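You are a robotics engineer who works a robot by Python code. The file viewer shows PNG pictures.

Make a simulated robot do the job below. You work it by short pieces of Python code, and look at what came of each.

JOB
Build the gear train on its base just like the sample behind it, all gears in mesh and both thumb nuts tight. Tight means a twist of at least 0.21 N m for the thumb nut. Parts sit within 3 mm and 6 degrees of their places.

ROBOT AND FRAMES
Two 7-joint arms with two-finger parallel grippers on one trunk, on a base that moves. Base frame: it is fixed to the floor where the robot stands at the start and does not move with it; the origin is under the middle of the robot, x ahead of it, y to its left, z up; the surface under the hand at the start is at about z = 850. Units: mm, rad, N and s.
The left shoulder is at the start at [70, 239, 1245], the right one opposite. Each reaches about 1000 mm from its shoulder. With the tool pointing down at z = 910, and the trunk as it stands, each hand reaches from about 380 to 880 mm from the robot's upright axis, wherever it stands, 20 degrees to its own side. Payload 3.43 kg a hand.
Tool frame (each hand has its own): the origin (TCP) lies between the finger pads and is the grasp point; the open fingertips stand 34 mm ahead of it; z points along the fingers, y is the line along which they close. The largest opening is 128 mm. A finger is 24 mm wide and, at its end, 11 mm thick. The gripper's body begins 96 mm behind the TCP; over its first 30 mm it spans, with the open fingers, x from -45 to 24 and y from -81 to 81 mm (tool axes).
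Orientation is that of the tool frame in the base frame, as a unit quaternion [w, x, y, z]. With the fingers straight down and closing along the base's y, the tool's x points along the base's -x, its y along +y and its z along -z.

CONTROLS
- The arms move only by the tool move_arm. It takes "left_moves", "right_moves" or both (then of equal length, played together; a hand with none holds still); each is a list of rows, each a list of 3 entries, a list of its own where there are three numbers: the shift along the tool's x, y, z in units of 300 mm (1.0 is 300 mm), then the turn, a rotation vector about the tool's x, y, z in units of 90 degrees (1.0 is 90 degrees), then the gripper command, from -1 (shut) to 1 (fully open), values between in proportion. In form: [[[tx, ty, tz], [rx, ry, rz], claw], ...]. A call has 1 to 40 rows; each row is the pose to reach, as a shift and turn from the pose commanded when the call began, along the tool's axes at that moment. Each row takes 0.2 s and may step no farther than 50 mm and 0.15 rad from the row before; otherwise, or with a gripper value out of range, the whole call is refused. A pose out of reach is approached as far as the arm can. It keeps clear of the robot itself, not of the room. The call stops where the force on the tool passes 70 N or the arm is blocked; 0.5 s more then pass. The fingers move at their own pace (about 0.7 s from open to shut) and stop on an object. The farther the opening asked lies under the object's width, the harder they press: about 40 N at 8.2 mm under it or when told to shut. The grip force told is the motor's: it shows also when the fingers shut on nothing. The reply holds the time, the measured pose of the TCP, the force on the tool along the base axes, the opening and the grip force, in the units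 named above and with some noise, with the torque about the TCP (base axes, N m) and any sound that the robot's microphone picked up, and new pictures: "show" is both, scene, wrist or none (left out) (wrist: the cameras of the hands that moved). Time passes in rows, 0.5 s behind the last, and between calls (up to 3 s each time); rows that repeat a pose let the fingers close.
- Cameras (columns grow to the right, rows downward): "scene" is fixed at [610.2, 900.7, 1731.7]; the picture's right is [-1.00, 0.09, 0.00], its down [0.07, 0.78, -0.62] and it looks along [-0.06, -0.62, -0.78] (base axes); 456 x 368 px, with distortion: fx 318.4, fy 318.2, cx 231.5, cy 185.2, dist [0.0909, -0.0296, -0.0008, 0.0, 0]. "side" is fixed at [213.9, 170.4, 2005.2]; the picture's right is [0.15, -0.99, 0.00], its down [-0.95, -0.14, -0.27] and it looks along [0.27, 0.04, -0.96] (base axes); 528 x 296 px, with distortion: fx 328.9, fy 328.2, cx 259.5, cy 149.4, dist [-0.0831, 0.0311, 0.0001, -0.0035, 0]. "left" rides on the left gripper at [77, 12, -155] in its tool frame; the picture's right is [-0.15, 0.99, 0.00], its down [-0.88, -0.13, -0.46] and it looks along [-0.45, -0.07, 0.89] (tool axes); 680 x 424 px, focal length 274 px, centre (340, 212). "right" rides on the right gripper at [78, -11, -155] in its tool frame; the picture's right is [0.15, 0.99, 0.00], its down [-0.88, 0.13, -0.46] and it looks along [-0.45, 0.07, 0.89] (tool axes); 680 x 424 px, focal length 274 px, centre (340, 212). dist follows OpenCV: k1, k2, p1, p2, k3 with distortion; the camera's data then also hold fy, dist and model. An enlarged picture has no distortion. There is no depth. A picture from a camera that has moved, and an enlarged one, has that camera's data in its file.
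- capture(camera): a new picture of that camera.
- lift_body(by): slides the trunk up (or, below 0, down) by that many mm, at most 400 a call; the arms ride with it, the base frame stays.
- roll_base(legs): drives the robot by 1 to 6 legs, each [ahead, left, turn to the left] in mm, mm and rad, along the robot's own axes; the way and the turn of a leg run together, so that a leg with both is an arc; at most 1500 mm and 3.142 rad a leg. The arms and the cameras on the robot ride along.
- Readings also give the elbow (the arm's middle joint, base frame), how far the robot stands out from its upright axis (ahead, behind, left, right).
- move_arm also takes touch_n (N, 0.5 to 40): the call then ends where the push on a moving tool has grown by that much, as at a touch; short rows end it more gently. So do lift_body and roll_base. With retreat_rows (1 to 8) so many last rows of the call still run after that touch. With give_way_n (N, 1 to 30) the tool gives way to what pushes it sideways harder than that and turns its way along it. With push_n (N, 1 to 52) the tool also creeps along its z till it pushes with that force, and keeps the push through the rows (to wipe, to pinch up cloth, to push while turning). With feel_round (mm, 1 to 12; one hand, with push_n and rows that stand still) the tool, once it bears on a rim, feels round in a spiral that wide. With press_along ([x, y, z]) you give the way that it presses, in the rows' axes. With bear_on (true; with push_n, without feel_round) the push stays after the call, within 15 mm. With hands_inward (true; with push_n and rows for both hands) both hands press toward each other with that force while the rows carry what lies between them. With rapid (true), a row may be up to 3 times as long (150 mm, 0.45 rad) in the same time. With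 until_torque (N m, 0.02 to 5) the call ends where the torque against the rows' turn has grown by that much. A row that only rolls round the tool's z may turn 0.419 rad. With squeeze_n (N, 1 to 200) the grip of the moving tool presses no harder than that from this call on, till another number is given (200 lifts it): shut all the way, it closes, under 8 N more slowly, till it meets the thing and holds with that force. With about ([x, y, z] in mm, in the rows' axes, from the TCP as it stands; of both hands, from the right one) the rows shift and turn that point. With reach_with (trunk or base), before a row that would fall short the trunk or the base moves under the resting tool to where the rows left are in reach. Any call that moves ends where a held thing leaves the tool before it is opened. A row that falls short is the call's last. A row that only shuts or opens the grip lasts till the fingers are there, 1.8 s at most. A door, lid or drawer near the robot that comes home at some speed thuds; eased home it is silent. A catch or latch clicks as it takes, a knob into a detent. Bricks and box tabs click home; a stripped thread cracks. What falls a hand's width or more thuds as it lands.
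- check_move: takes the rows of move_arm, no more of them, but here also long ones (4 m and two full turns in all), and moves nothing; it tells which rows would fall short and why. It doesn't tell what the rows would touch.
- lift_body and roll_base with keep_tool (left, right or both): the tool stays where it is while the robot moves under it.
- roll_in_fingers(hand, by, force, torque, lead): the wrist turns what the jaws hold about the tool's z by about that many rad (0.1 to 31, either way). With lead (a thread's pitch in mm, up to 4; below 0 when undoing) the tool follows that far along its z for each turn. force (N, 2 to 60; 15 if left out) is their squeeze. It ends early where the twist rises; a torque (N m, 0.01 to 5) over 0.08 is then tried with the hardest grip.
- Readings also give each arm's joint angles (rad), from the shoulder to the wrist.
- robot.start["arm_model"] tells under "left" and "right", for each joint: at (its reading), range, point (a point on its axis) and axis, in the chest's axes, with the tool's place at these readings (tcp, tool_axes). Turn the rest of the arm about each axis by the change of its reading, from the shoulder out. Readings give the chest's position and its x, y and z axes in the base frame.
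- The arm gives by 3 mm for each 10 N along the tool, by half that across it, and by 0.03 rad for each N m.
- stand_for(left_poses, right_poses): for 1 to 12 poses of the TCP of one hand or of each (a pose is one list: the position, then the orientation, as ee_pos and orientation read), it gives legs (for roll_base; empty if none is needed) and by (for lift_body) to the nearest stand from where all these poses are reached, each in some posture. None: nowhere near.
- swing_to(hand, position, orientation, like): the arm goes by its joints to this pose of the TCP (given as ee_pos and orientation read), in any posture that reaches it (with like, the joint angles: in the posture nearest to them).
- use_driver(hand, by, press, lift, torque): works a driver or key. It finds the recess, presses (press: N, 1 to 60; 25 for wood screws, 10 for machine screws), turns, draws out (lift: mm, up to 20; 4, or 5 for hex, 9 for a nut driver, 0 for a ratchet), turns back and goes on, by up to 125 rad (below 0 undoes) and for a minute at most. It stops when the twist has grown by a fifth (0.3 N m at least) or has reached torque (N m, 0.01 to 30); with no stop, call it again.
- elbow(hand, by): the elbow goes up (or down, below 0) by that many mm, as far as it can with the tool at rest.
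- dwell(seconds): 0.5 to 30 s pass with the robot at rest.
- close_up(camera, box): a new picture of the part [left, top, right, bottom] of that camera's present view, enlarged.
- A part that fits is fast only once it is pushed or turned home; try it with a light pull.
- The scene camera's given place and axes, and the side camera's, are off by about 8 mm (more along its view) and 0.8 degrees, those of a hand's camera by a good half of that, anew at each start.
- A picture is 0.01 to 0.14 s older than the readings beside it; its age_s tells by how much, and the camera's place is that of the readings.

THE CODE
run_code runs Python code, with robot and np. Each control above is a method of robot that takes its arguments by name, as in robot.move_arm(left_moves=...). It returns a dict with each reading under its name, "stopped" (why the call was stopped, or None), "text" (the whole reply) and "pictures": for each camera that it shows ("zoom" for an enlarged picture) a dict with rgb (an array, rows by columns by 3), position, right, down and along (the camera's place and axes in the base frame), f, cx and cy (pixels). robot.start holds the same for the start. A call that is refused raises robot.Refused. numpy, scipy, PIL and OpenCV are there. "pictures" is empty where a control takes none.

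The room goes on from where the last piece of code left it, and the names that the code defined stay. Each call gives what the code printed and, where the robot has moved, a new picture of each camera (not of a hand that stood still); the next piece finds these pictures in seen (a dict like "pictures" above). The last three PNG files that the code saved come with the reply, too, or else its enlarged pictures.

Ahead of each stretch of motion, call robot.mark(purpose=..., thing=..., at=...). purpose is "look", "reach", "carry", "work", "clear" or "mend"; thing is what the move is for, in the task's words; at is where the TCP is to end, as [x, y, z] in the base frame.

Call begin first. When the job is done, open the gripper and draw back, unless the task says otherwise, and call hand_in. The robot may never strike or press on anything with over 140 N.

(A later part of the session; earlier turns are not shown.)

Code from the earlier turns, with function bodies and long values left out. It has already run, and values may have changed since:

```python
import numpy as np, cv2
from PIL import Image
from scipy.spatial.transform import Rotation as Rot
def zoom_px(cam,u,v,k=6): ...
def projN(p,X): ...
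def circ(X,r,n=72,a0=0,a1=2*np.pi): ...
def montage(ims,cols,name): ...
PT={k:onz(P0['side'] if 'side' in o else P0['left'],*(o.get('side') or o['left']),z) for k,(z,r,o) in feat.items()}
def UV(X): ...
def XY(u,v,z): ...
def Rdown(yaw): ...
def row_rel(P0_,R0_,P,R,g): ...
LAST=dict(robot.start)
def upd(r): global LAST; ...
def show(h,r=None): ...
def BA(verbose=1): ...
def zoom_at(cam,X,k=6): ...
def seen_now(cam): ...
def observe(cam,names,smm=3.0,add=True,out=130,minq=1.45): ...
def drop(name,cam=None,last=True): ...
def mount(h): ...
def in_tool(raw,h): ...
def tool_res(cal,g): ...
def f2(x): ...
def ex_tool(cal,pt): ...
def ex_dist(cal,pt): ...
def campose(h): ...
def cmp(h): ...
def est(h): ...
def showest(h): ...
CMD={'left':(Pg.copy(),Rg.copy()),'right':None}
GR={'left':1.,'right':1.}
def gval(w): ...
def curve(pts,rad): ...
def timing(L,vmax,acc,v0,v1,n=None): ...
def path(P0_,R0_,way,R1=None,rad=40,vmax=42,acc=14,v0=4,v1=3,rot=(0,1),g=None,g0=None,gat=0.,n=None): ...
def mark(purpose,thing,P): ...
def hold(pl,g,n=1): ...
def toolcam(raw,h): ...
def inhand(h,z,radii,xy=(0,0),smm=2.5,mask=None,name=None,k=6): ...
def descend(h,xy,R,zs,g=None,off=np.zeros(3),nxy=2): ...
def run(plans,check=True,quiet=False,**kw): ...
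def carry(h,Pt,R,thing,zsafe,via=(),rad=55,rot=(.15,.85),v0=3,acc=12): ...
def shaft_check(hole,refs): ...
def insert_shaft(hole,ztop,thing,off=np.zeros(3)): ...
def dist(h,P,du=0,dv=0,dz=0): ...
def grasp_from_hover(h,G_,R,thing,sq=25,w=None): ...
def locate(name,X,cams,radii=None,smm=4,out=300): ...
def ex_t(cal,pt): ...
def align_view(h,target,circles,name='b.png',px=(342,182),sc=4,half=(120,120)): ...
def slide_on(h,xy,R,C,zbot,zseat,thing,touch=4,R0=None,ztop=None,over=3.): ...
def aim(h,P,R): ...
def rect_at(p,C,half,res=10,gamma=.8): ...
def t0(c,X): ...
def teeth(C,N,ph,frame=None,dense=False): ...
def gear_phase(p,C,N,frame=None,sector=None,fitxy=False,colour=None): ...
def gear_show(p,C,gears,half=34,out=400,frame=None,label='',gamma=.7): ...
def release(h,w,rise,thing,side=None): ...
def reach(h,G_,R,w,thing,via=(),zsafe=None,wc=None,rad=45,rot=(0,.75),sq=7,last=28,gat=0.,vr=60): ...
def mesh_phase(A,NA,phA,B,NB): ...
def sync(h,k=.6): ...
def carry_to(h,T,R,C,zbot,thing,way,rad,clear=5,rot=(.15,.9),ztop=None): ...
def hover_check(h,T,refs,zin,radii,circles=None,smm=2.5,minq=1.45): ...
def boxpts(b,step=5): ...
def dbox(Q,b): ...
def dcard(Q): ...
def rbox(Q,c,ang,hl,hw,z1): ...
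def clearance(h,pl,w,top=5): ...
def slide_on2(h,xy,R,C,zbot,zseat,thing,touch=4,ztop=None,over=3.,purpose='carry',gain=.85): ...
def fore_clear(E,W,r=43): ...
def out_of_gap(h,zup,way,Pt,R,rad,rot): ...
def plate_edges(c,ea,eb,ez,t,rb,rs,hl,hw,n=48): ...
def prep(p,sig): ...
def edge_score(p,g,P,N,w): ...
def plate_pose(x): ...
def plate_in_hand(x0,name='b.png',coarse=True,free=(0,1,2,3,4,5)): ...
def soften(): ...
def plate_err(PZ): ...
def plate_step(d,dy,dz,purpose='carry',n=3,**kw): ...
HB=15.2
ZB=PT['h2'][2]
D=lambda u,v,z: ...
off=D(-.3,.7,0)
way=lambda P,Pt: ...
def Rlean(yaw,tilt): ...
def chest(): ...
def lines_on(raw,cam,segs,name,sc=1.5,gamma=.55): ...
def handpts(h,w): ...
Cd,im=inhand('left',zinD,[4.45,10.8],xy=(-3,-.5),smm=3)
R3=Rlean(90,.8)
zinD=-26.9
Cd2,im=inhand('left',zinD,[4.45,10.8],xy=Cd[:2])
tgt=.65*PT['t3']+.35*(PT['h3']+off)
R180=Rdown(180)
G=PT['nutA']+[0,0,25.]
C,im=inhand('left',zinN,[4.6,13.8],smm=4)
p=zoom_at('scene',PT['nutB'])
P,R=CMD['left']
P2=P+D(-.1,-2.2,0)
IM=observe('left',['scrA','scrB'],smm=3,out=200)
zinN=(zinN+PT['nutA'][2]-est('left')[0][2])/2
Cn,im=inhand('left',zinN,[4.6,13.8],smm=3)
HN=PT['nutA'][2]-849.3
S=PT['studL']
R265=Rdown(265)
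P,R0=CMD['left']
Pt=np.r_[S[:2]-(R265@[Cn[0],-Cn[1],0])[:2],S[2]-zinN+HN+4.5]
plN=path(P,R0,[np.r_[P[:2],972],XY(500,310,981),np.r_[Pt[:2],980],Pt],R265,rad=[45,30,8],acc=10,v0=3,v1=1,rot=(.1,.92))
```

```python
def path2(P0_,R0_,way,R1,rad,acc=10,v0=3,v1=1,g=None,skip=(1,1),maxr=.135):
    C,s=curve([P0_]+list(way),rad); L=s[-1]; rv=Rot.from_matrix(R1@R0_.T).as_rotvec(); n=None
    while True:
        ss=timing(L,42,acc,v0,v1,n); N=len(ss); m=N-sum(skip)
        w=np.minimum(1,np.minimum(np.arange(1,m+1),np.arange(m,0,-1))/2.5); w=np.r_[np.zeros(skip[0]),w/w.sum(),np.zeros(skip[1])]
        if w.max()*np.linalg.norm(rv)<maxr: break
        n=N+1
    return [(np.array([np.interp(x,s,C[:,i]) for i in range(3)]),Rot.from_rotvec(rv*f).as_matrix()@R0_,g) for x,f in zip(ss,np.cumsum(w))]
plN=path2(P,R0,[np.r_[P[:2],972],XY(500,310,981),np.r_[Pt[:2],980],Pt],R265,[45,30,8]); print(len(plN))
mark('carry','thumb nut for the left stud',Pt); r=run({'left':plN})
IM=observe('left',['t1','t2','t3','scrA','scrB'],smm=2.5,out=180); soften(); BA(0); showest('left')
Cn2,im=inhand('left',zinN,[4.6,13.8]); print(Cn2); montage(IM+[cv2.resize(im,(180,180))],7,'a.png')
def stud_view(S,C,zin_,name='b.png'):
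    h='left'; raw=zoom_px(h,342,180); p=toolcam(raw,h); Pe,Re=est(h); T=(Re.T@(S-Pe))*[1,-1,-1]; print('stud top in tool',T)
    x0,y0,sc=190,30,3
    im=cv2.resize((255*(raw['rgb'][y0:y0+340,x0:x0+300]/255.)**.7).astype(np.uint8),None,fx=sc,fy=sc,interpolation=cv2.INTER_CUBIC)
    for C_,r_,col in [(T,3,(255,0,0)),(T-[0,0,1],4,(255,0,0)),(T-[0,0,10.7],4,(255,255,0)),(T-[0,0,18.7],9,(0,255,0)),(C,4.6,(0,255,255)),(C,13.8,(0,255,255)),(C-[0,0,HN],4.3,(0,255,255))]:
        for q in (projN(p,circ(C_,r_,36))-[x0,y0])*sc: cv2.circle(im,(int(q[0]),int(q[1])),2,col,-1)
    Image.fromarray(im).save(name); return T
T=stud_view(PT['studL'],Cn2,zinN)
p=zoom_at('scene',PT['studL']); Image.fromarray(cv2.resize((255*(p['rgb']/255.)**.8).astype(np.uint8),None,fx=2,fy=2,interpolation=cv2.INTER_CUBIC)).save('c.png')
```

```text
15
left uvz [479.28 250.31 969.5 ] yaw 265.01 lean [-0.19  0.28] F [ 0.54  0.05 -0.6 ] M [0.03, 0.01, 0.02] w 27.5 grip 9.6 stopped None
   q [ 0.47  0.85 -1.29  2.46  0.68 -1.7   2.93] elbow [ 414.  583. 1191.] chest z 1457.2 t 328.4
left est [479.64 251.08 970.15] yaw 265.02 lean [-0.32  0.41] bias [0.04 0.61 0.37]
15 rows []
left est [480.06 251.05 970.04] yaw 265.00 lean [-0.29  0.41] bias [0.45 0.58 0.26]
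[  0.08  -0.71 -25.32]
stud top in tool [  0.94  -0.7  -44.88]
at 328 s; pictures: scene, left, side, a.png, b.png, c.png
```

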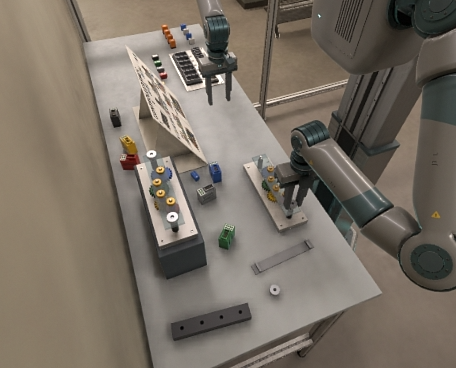

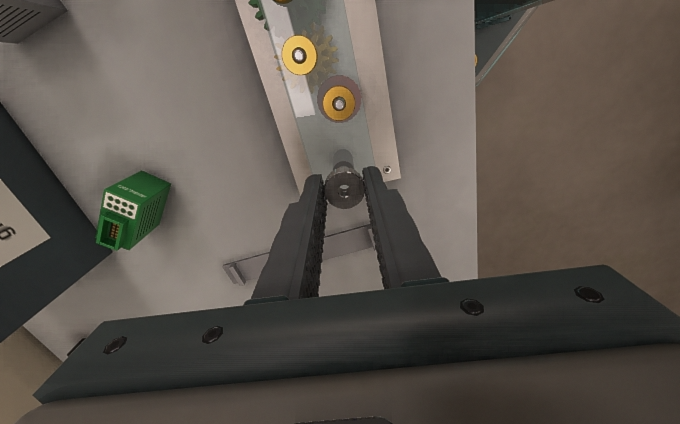

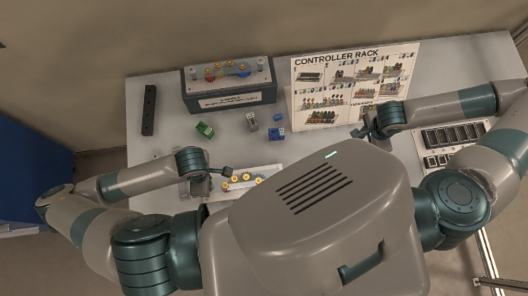

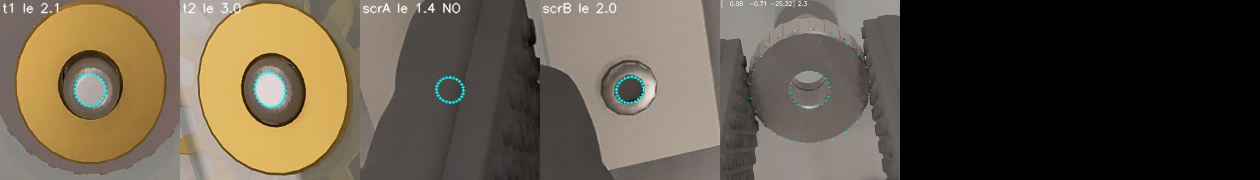

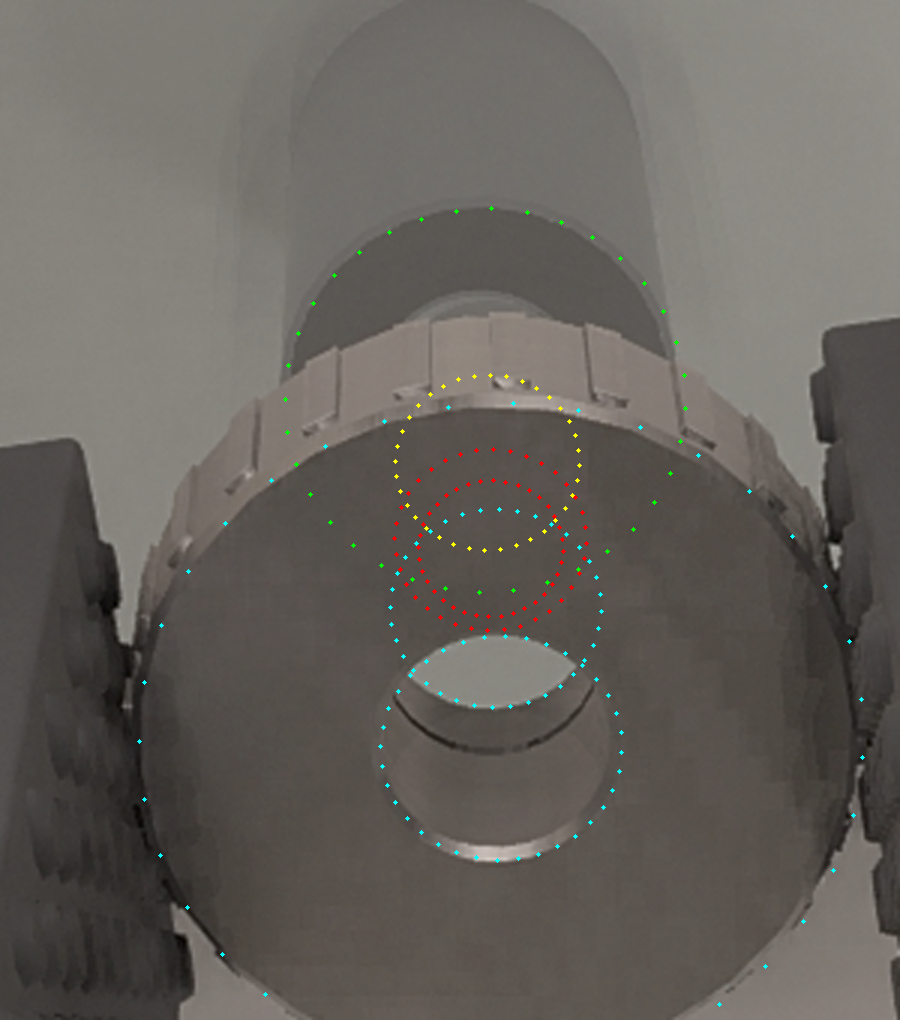

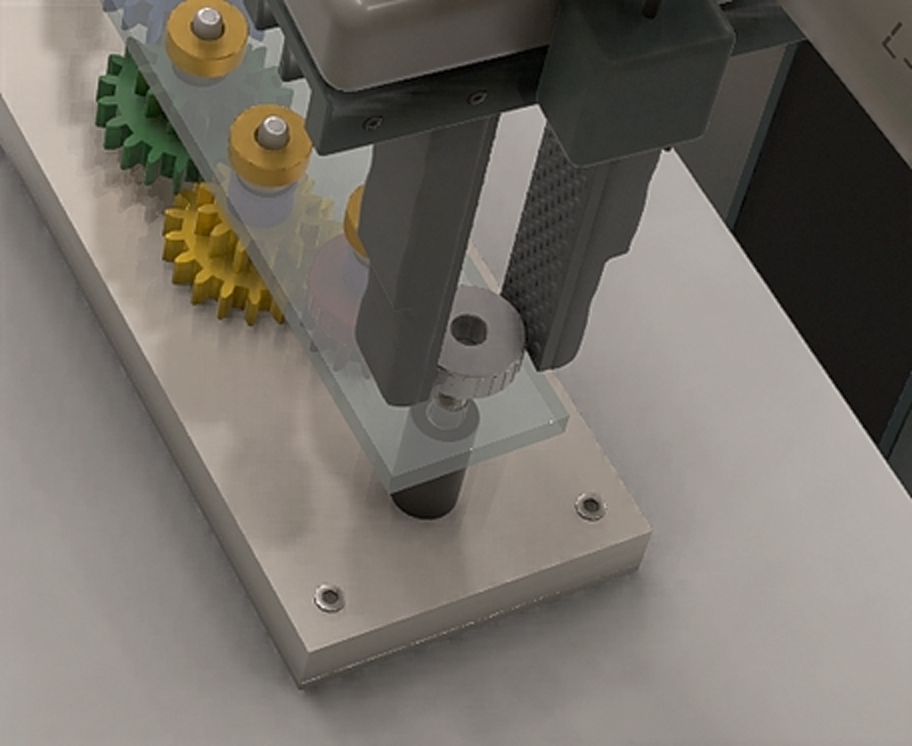

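```python
P,R=CMD['left']; Pe,Re=est('left')
d=Re@np.array([T[0]-Cn2[0],-(T[1]-Cn2[1]),0]); d[2]=0; d=d+np.r_[(Re[:,2]*4.7)[:2],0]; print(UV(d))
gap=-(T[2]-(zinN-HN)); print(gap)
zs=[-1.2,-2.6,-gap+.8,-gap-.3,-gap-1.3,-gap-2.3,-gap-3.3,-gap-4.3,-gap-5.3]
pl=[(P+.8*d+[0,0,z],R,None) for z in zs]
mark('carry','thumb nut on the left stud',P+d-[0,0,gap+1]); r=run({'left':pl},touch_n=2.5)
def nut_state(S,refs,zin_):
    IM=observe('left',refs,smm=2.5,out=180); soften(); BA(0); showest('left')
    C,im=inhand('left',zin_,[4.6,13.8]); print('nut in hand',C); montage(IM+[cv2.resize(im,(180,180))],7,'a.png')
    T=stud_view(PT[S],C,zin_); print('depth on stud %.2f'%(T[2]-(zin_-HN)))
    p=zoom_at('scene',PT[S]); Image.fromarray(cv2.resize((255*(p['rgb']/255.)**.8).astype(np.uint8),None,fx=2,fy=2,interpolation=cv2.INTER_CUBIC)).save('c.png')
    return C,T
Cn3,T=nut_state('studL',['t1','t2','scrB'],zinN)
```

```text
[-0.09 -0.82  0.  ]
4.723205992621132
left uvz [479.6  250.32 960.5 ] yaw 264.84 lean [-0.19  0.28] F [1.   1.27 0.6 ] M [-0.01, -0.07, 0.02] w 27.8 grip 10.1 stopped None
   q [ 0.46  0.85 -1.3   2.44  0.66 -1.68  2.92] elbow [ 414.  578. 1189.] chest z 1457.2 t 330.9
left est [479.63 249.26 960.86] yaw 264.95 lean [-0.27  0.33] bias [ 0.1  -0.55  1.11]
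9 rows []
left est [479.41 250.1  960.75] yaw 264.90 lean [-0.24  0.36] bias [-0.12  0.29  0.99]
nut in hand [  0.05  -0.58 -25.32]
stud top in tool [ -0.06  -0.21 -35.74]
depth on stud 4.41
at 331 s; pictures: scene, left, side, a.png, b.png, c.png
```

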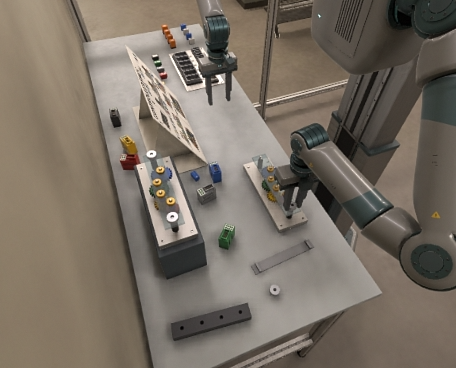

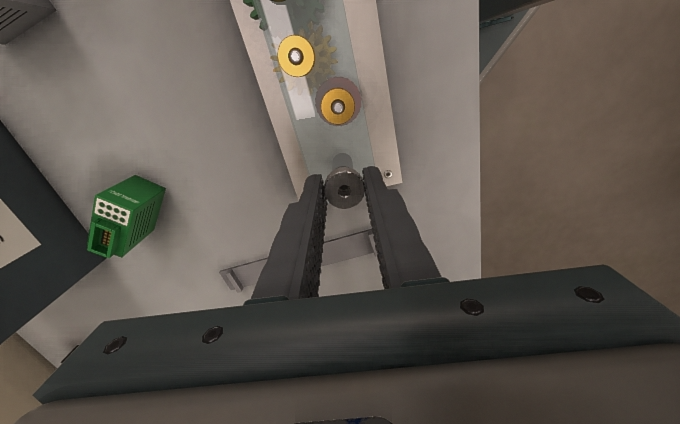

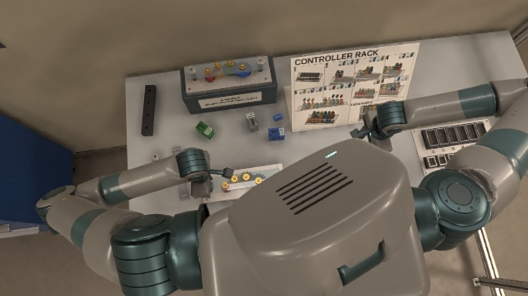

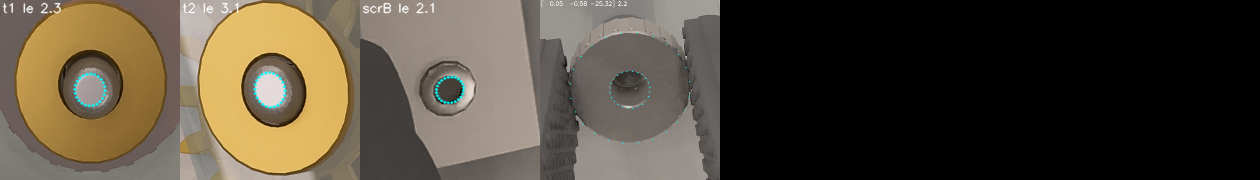

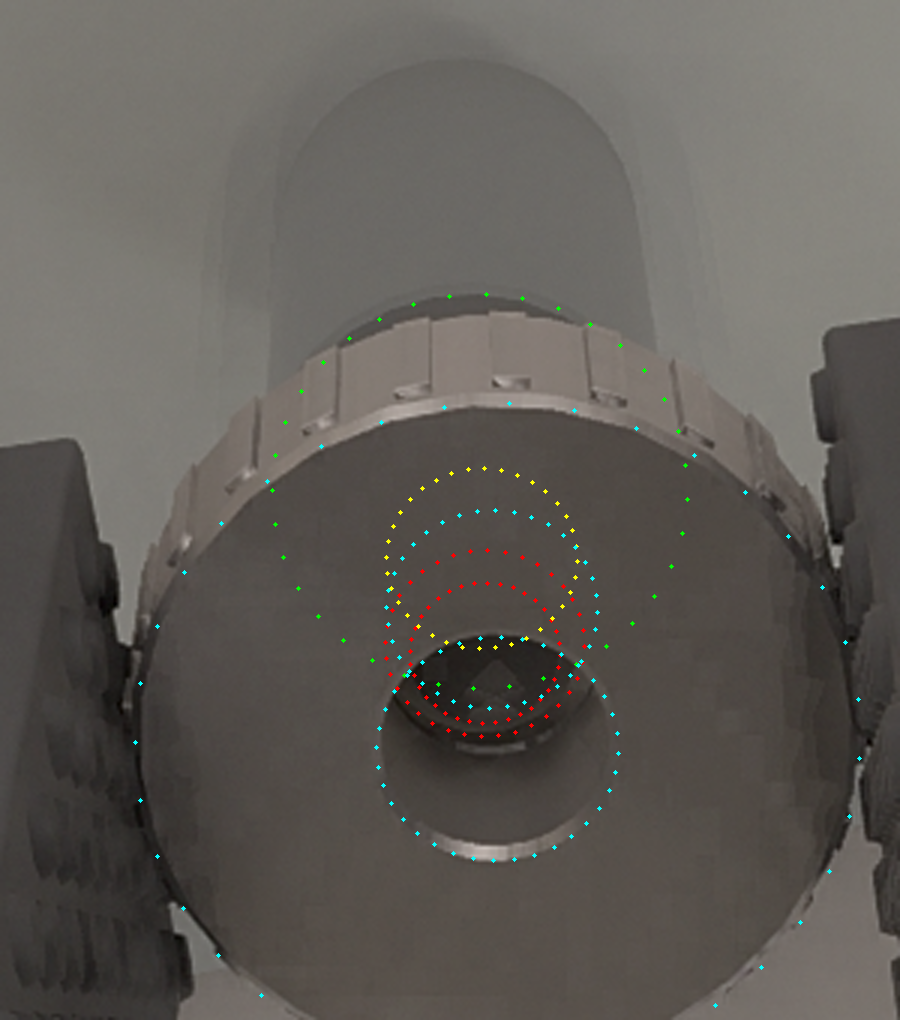

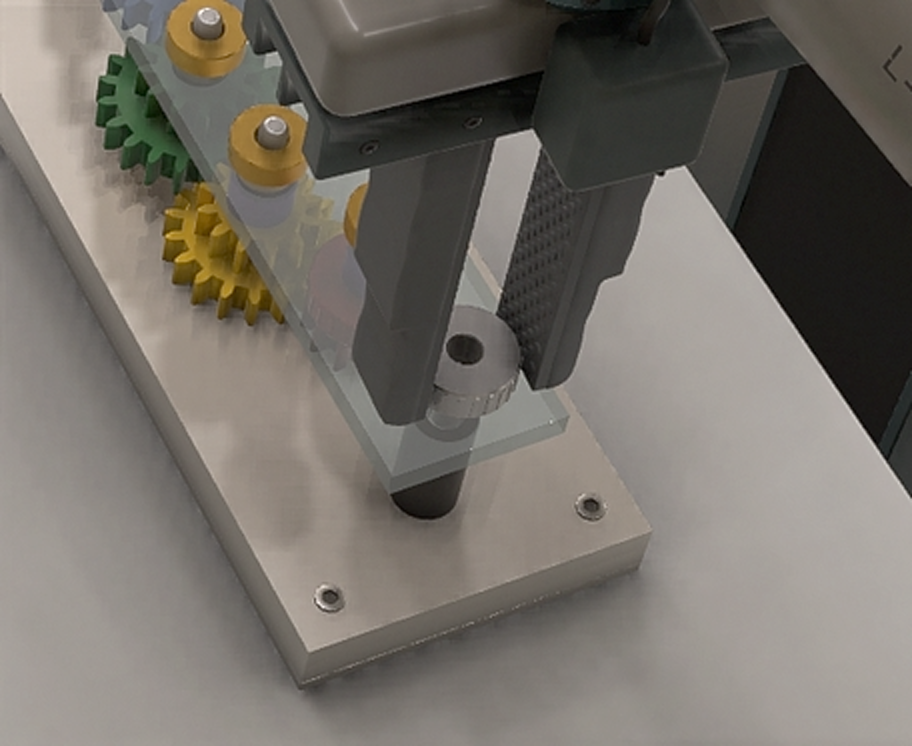

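```python
def roll_rows(total,g,step=.39):
    n=int(np.ceil(abs(total)/step))+1
    w=np.ones(n); w[0]=w[-1]=.5; a=np.cumsum(w)/w.sum()*total
    return [[[0,0,0],[0,0,float(x/(np.pi/2))],g] for x in a]
z0=est('left')[0][2]
mark('work','thumb nut on the left stud',CMD['left'][0]-[0,0,1])
rows=roll_rows(np.radians(255),GR['left'])
print(robot.check_move(left_moves=rows)['text'])
r=upd(robot.move_arm(left_moves=rows,push_n=4,until_torque=.15)); print(r['text'])
CMD['left']=(campose('left')[0],campose('left')[1]); show('left'); showest('left')
Cn3,T=nut_state('studL',['t1','t2','scrA','scrB'],zinN)
```

```text
every row is in reach
time: 334.7
left_ee_pos: [387.3, 375.6, 958.4]
left_orientation: [-0.002, 0.973, 0.23, -0.001]
left_contact_force: [0.9, -0.2, 1.1]
left_moment: [-0.06, -0.02, 0.02]
left_gripper_width: 26.8
left_finger_force: 7.4
left_joint angles: [1.237, 0.724, -2.281, 2.433, 0.654, -1.246, -0.995]
left_elbow: [401.0, 683.9, 1328.7]
right_ee_pos: [576.9, -109.5, 983.7]
right_orientation: [-0.003, 0.6, 0.8, 0.0]
right_contact_force: [0.5, 0.7, -0.5]
right_moment: [-0.02, -0.05, 0.0]
right_gripper_width: 60.5
right_finger_force: 0.1
right_joint angles: [1.243, 1.1, -2.087, 2.386, -2.309, 1.173, -0.089]
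right_elbow: [607.3, -412.2, 1372.4]
left joints allow a turn about the tool's z of: [2.269, -5.061]
trunk travel left (down, up): [-939.0, 1.0]
robot x, y, heading: [176.7, 93.1, 0.284]
stands out: [471.0, 299.0, 589.0, 685.0]
chest position: [180.3, 94.4, 1458.7]
chest axes: [[0.9596, 0.2813, -0.0028], [-0.2813, 0.9596, 0.0005], [0.0028, 0.0003, 1.0]]
left uvz [478.46 249.3  958.4 ] yaw 10.00 lean [-0.1   0.24] F [ 0.81 -0.45  1.1 ] M [-0.06, -0.02, 0.02] w 26.8 grip 7.4 stopped None
   q [ 1.24  0.72 -2.28  2.43  0.65 -1.25 -0.99] elbow [ 580.  541. 1329.] chest z 1458.7 t 334.7
left est [478.29 251.24 957.94] yaw 10.01 lean [-0.1   0.12] bias [ 0. -0.  0.]
left est [478.38 250.73 957.74] yaw 10.02 lean [-0.12  0.11] bias [ 0.09 -0.51 -0.19]
nut in hand [ -0.01  -0.47 -25.32]
stud top in tool [  0.67  -0.48 -32.69]
depth on stud 7.46
at 335 s; pictures: scene, left, side, a.png, b.png, c.png
```

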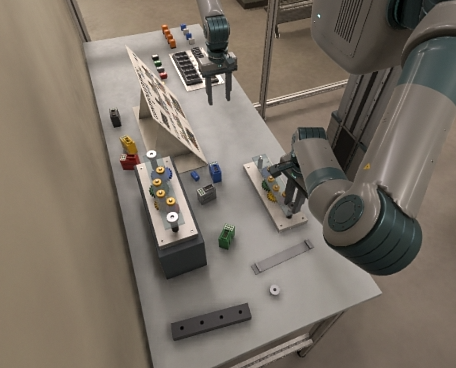

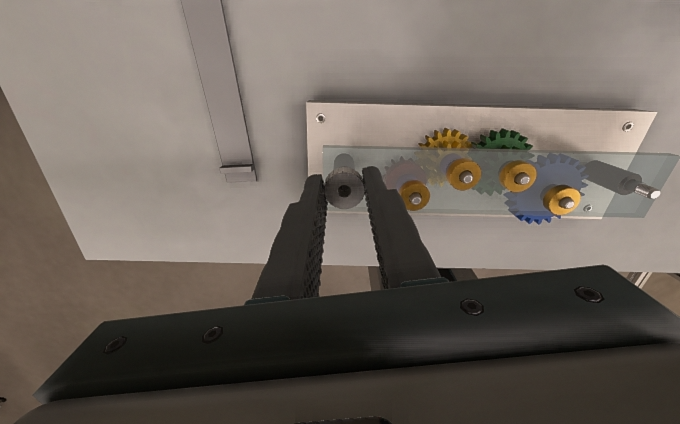

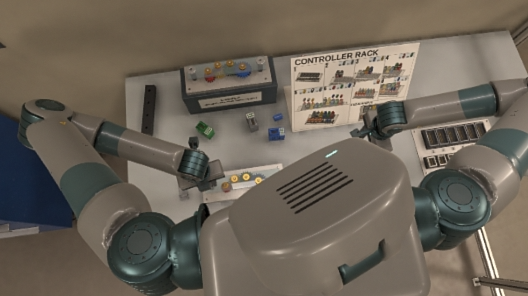

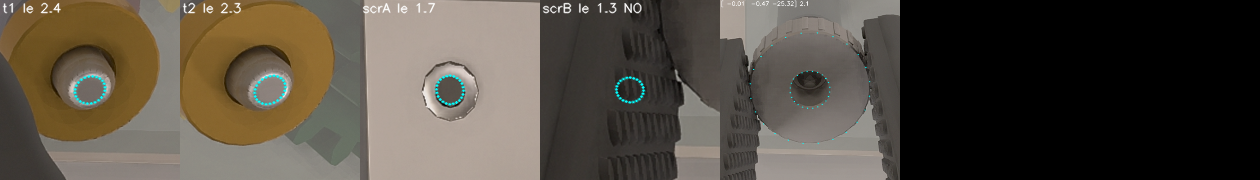

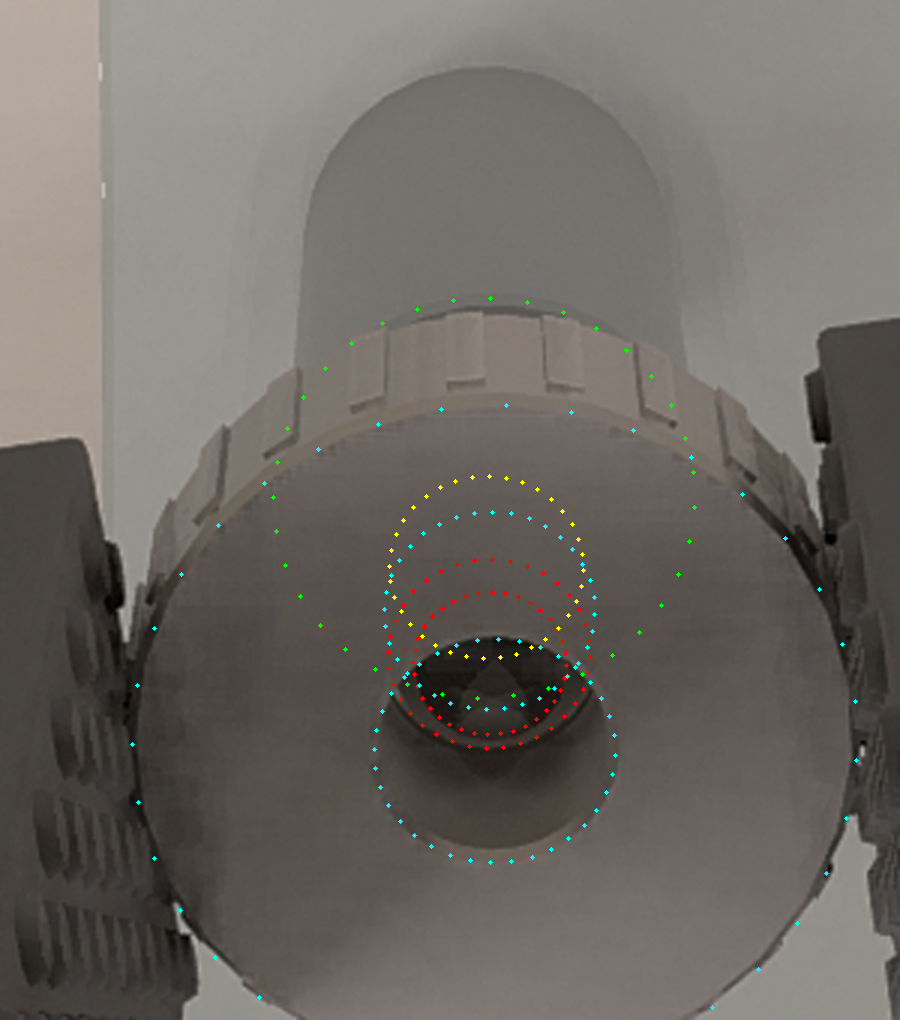

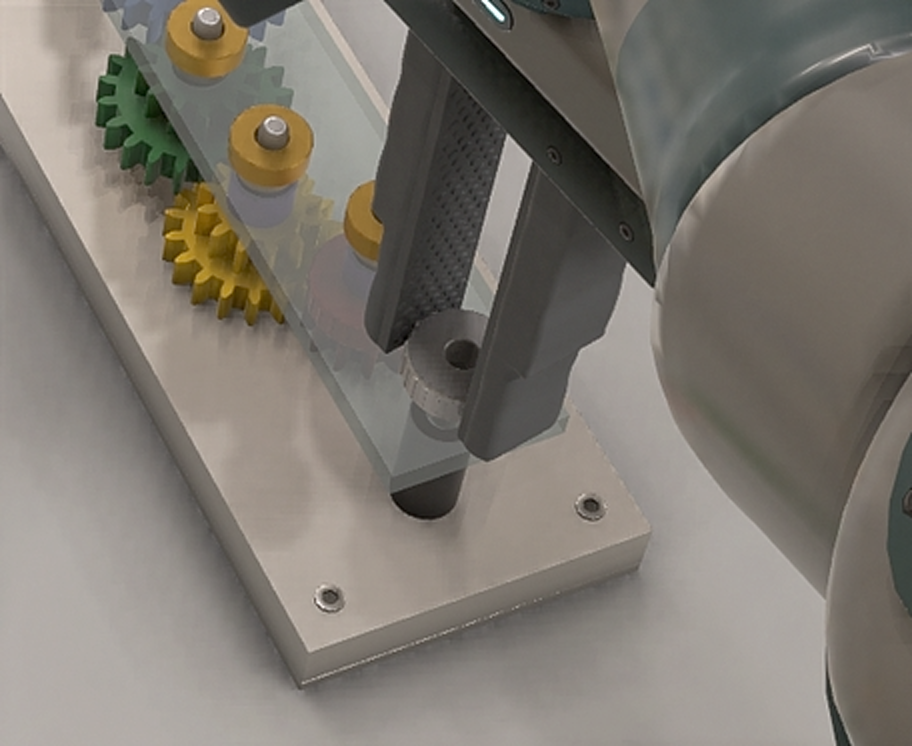

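```python
mark('work','thumb nut on the left stud',CMD['left'][0]-[0,0,3.5])
r=upd(robot.roll_in_fingers(hand='left',by=26,force=15,torque=.32,lead=1.25)); print(r['text'])
CMD['left']=(campose('left')[0],campose('left')[1]); show('left'); showest('left')
Cn3,T=nut_state('studL',['t1','t2','scrA','scrB'],zinN)
```

```text
time: 396.7
left_ee_pos: [387.5, 376.8, 954.4]
left_orientation: [0.0, 0.746, -0.666, 0.002]
left_contact_force: [0.5, -0.4, 0.1]
left_mean force: [0.19, 0.13, -0.03]
left_moment: [-0.01, -0.01, 0.0]
left_gripper_width: 41.8
left_finger_force: 0.1
left_joint angles: [1.253, 0.712, -2.314, 2.428, 0.634, -1.223, -2.892]
left_elbow: [405.7, 685.1, 1326.2]
right_ee_pos: [577.0, -109.5, 983.7]
right_orientation: [-0.003, 0.6, 0.8, 0.0]
right_contact_force: [-0.6, 0.2, 0.4]
right_mean force: [-0.25, 0.23, 0.29]
right_moment: [0.01, 0.03, 0.03]
right_gripper_width: 60.5
right_finger_force: 0.0
right_joint angles: [1.246, 1.1, -2.086, 2.388, -2.307, 1.175, -0.089]
right_elbow: [609.3, -411.7, 1371.9]
trunk travel left (down, up): [-939.0, 1.0]
robot x, y, heading: [176.7, 93.1, 0.284]
stands out: [476.0, 299.0, 585.0, 685.0]
chest position: [180.9, 93.5, 1457.3]
chest axes: [[0.9596, 0.2813, -0.0029], [-0.2813, 0.9596, 0.0005], [0.0029, 0.0004, 1.0]]
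fingers rolled: 17.628
strokes: 7
left uvz [479.   250.39 954.4 ] yaw 259.89 lean [ 0.12 -0.2 ] F [ 0.36 -0.53  0.1 ] M [-0.01, -0.01, 0.0] w 41.8 grip 0.1 stopped None
   q [ 1.25  0.71 -2.31  2.43  0.63 -1.22 -2.89] elbow [ 585.  541. 1326.] chest z 1457.3 t 396.7
left est [479.05 249.94 952.5 ] yaw 259.89 lean [ 0.14 -0.13] bias [-0. -0.  0.]
left est [479.66 250.55 953.7 ] yaw 259.89 lean [ 0.23 -0.09] bias [0.61 0.61 1.2 ]
nut in hand [ -0.07  -0.72 -25.32]
stud top in tool [  0.25  -0.7  -28.75]
depth on stud 11.41
at 397 s; pictures: scene, left, side, a.png, b.png, c.png
```

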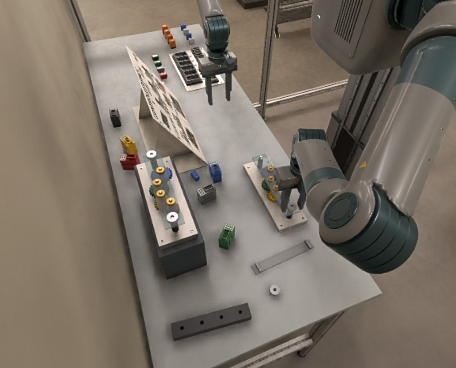

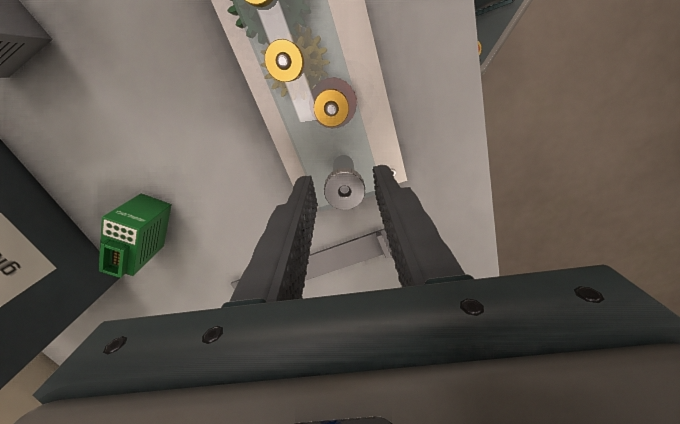

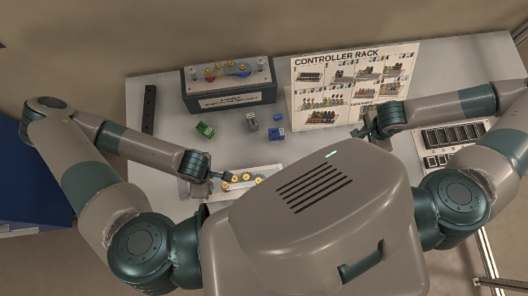

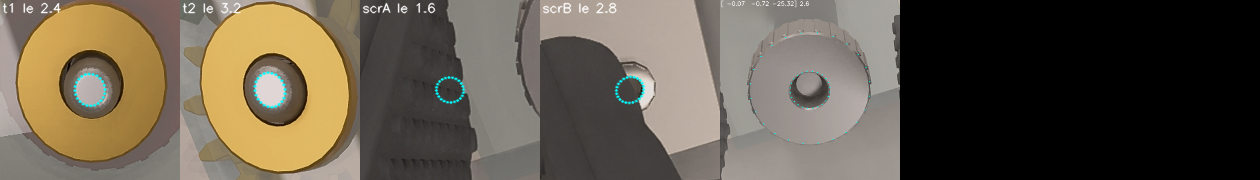

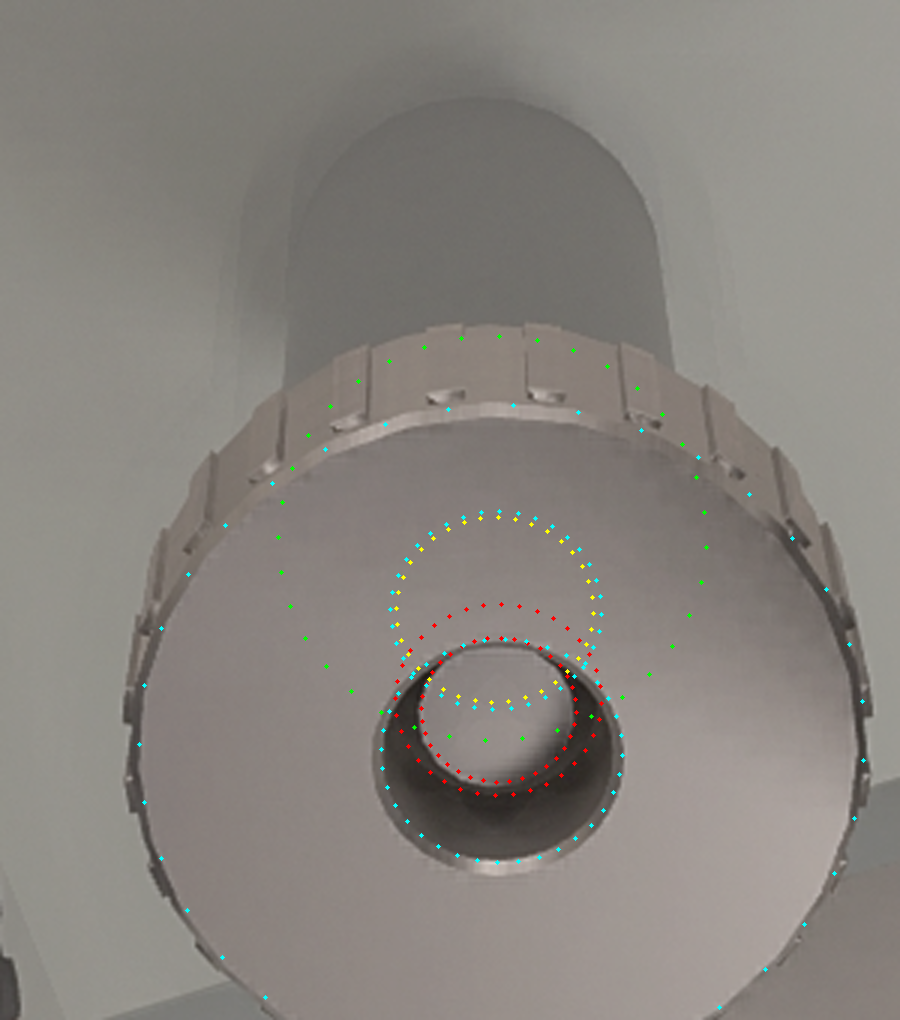

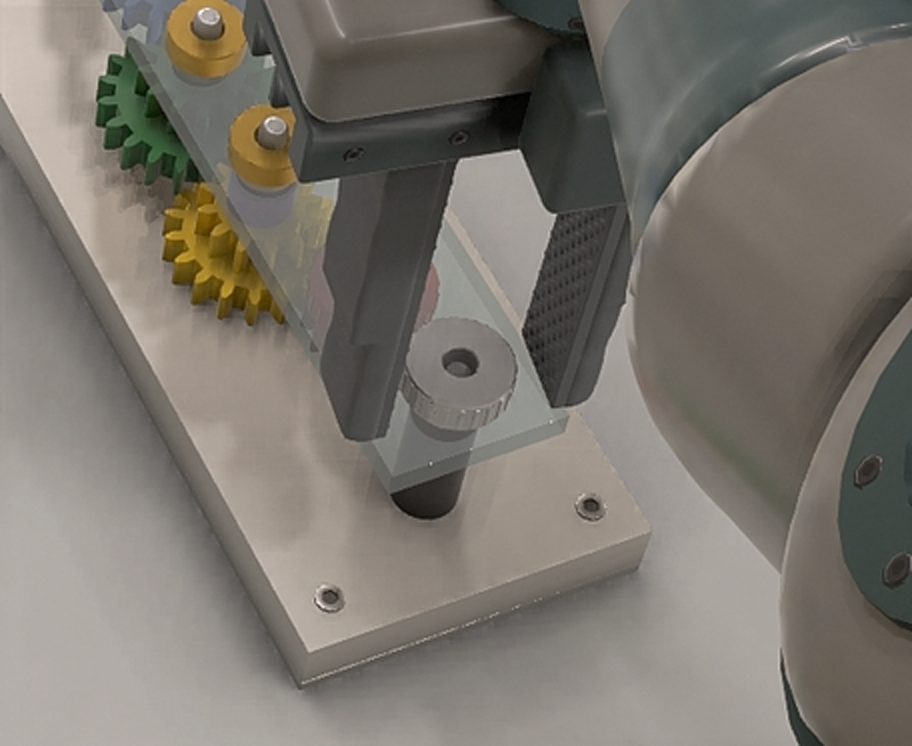

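```python
drop('scrA','left'); drop('scrB','left'); BA(0)
print({k:v for k,v in r.items() if k not in('text','pictures') and not k.startswith(('left','right','chest'))})
mark('work','thumb nut on the left stud',CMD['left'][0])
r=upd(robot.roll_in_fingers(hand='left',by=9,force=15,torque=.32,lead=1.25))
print('\n'.join(l for l in r['text'].split('\n') if not l.startswith(('right','chest','trunk','robot','stands'))))
CMD['left']=(campose('left')[0],campose('left')[1]); show('left'); showest('left')
Cn3,T=nut_state('studL',['t1','t2'],zinN)
```

```text
{'stopped': None, 'time': 396.7, 'trunk travel left (down, up)': [-939.0, 1.0], 'robot x, y, heading': [176.7, 93.1, 0.284], 'stands out': [476.0, 299.0, 585.0, 685.0], 'fingers rolled': 17.628, 'strokes': 7}
time: 429.2
left_ee_pos: [388.4, 377.2, 953.0]
left_orientation: [-0.005, 0.847, 0.532, 0.001]
left_contact_force: [0.5, 0.6, 0.3]
left_mean force: [0.07, -0.15, -0.09]
left_moment: [-0.03, 0.01, 0.01]
left_gripper_width: 41.9
left_finger_force: 0.0
left_joint angles: [0.677, 0.867, -1.585, 2.421, 0.667, -1.562, -0.735]
left_elbow: [272.5, 691.2, 1221.4]
fingers rolled: 3.613
strokes: 4
stopped: the twist at the wrist rose to the torque asked for
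left uvz [479.97 250.52 953.  ] yaw 47.66 lean [-0.04  0.58] F [0.65 0.43 0.3 ] M [-0.03, 0.01, 0.01] w 41.9 grip 0.0 stopped the twist at the wrist rose to the torque asked for
   q [ 0.68  0.87 -1.58  2.42  0.67 -1.56 -0.73] elbow [ 459.  585. 1221.] chest z 1457.2 t 429.2
left est [479.59 248.79 952.13] yaw 47.84 lean [-0.1   0.55] bias [ 0.  0. -0.]
left est [479.59 248.79 952.13] yaw 47.84 lean [-0.1   0.55] bias [0. 0. 0.]
nut in hand [ -1.25  -0.08 -25.32]
stud top in tool [  0.67   1.26 -27.16]
depth on stud 13.00
at 429 s; pictures: scene, left, side, a.png, b.png, c.png
```

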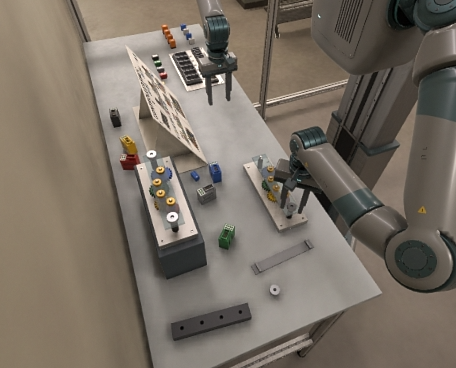

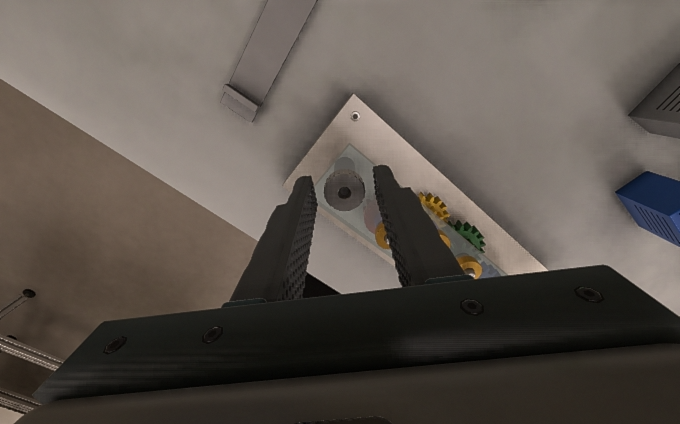

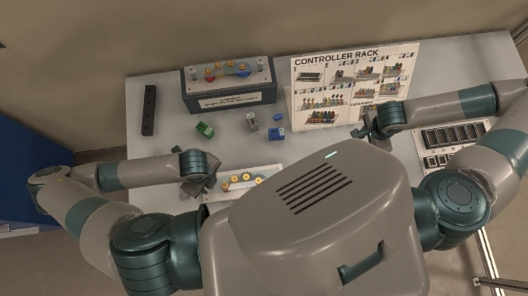

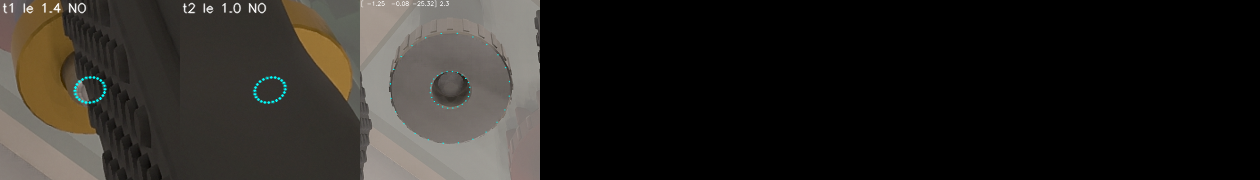

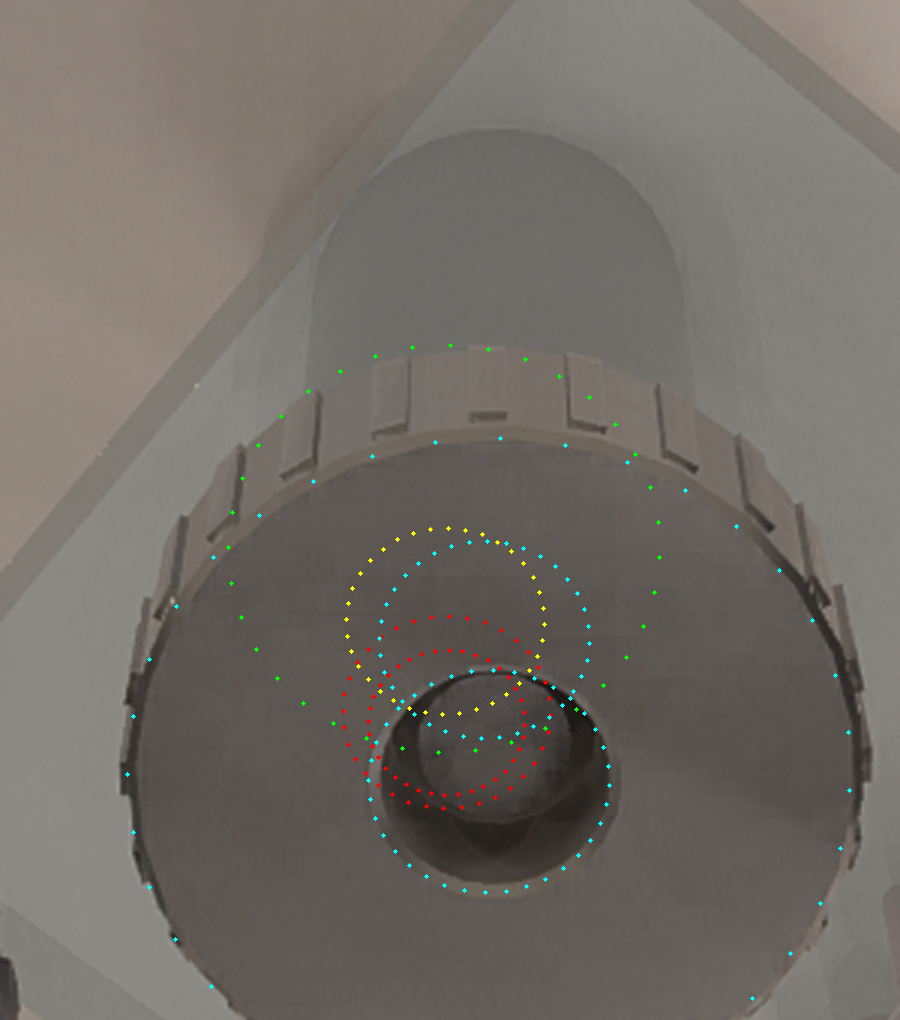

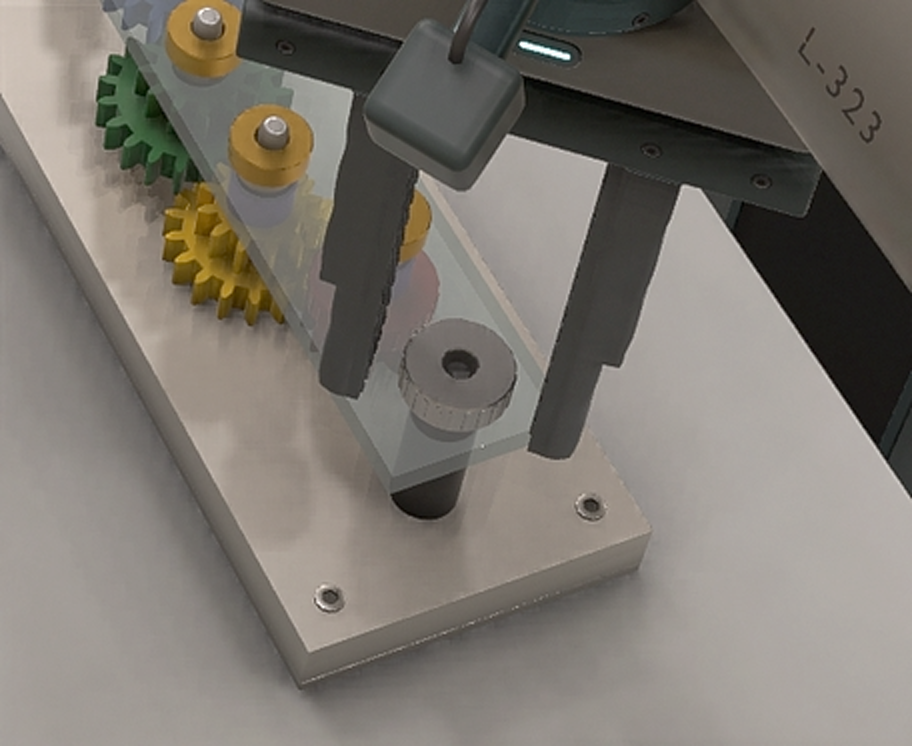

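```python
GR['left']=gval(42)
Pm=(np.array(LAST['left_ee_pos'])+campose('left')[0])/2
CMD['left']=(np.r_[.5*Pm[:2]+.5*PT['studL'][:2],Pm[2]],campose('left')[1]); showest('left')
P,R0=CMD['left']
pl=path(P,R0,[P+[0,0,22]],R0,acc=9,v0=3,v1=8)
mark('clear','thumb nut on the left stud',pl[-1][0]); r=run({'left':pl},quiet=True)
R150=Rdown(150); G=PT['nutB']+[0,0,25.]
P,R0=CMD['left']
pl=path2(P,R0,[XY(560,340,985),np.r_[G[:2],960],G],R150,[60,42],g=gval(42),skip=(0,2)); print(len(pl),clearance('left',pl,42,3))
mark('reach','thumb nut for the right stud',G); r=run({'left':pl},squeeze_n=9)
IM=observe('left',['nutB'],smm=3,out=200); BA(0); showest('left')
zinM=PT['nutB'][2]-est('left')[0][2]
C,im=inhand('left',zinM,[4.6,13.8],smm=4); print(C)
montage(IM+[cv2.resize(im,(200,200))],6,'a.png')
p=zoom_at('scene',PT['t2'],k=5); Image.fromarray(cv2.resize((255*(p['rgb']/255.)**.8).astype(np.uint8),None,fx=2,fy=2,interpolation=cv2.INTER_CUBIC)).save('c.png')
```

```text
left est [479.59 248.79 952.13] yaw 47.84 lean [-0.1   0.55] bias [ 0.17 -1.24 -0.43]
3 rows []
17 [(('fing', 'holder'), 57.8, 13), (('fing', 'grnmod'), 112.5, 5), (('body', 'holder'), 118.2, 16)]
left uvz [622.59 439.45 890.7 ] yaw 149.85 lean [-0.15 -0.06] F [ 0.17 -0.47  0.1 ] M [0.04, -0.01, 0.01] w 41.9 grip 0.1 stopped None
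   q [ 0.53  1.09 -1.18  1.88  0.95 -1.19  0.29] elbow [ 392.  643. 1271.] chest z 1458.5 t 434.0
left est [622.78 440.33 889.26] yaw 149.86 lean [-0.11 -0.09] bias [ 0.24 -0.02  0.28]
17 rows []
left est [622.6  439.86 889.31] yaw 149.87 lean [-0.11 -0.09] bias [ 0.06 -0.48  0.33]
[  0.25  -0.48 -25.33]
at 434 s; pictures: scene, left, side, a.png, c.png
```

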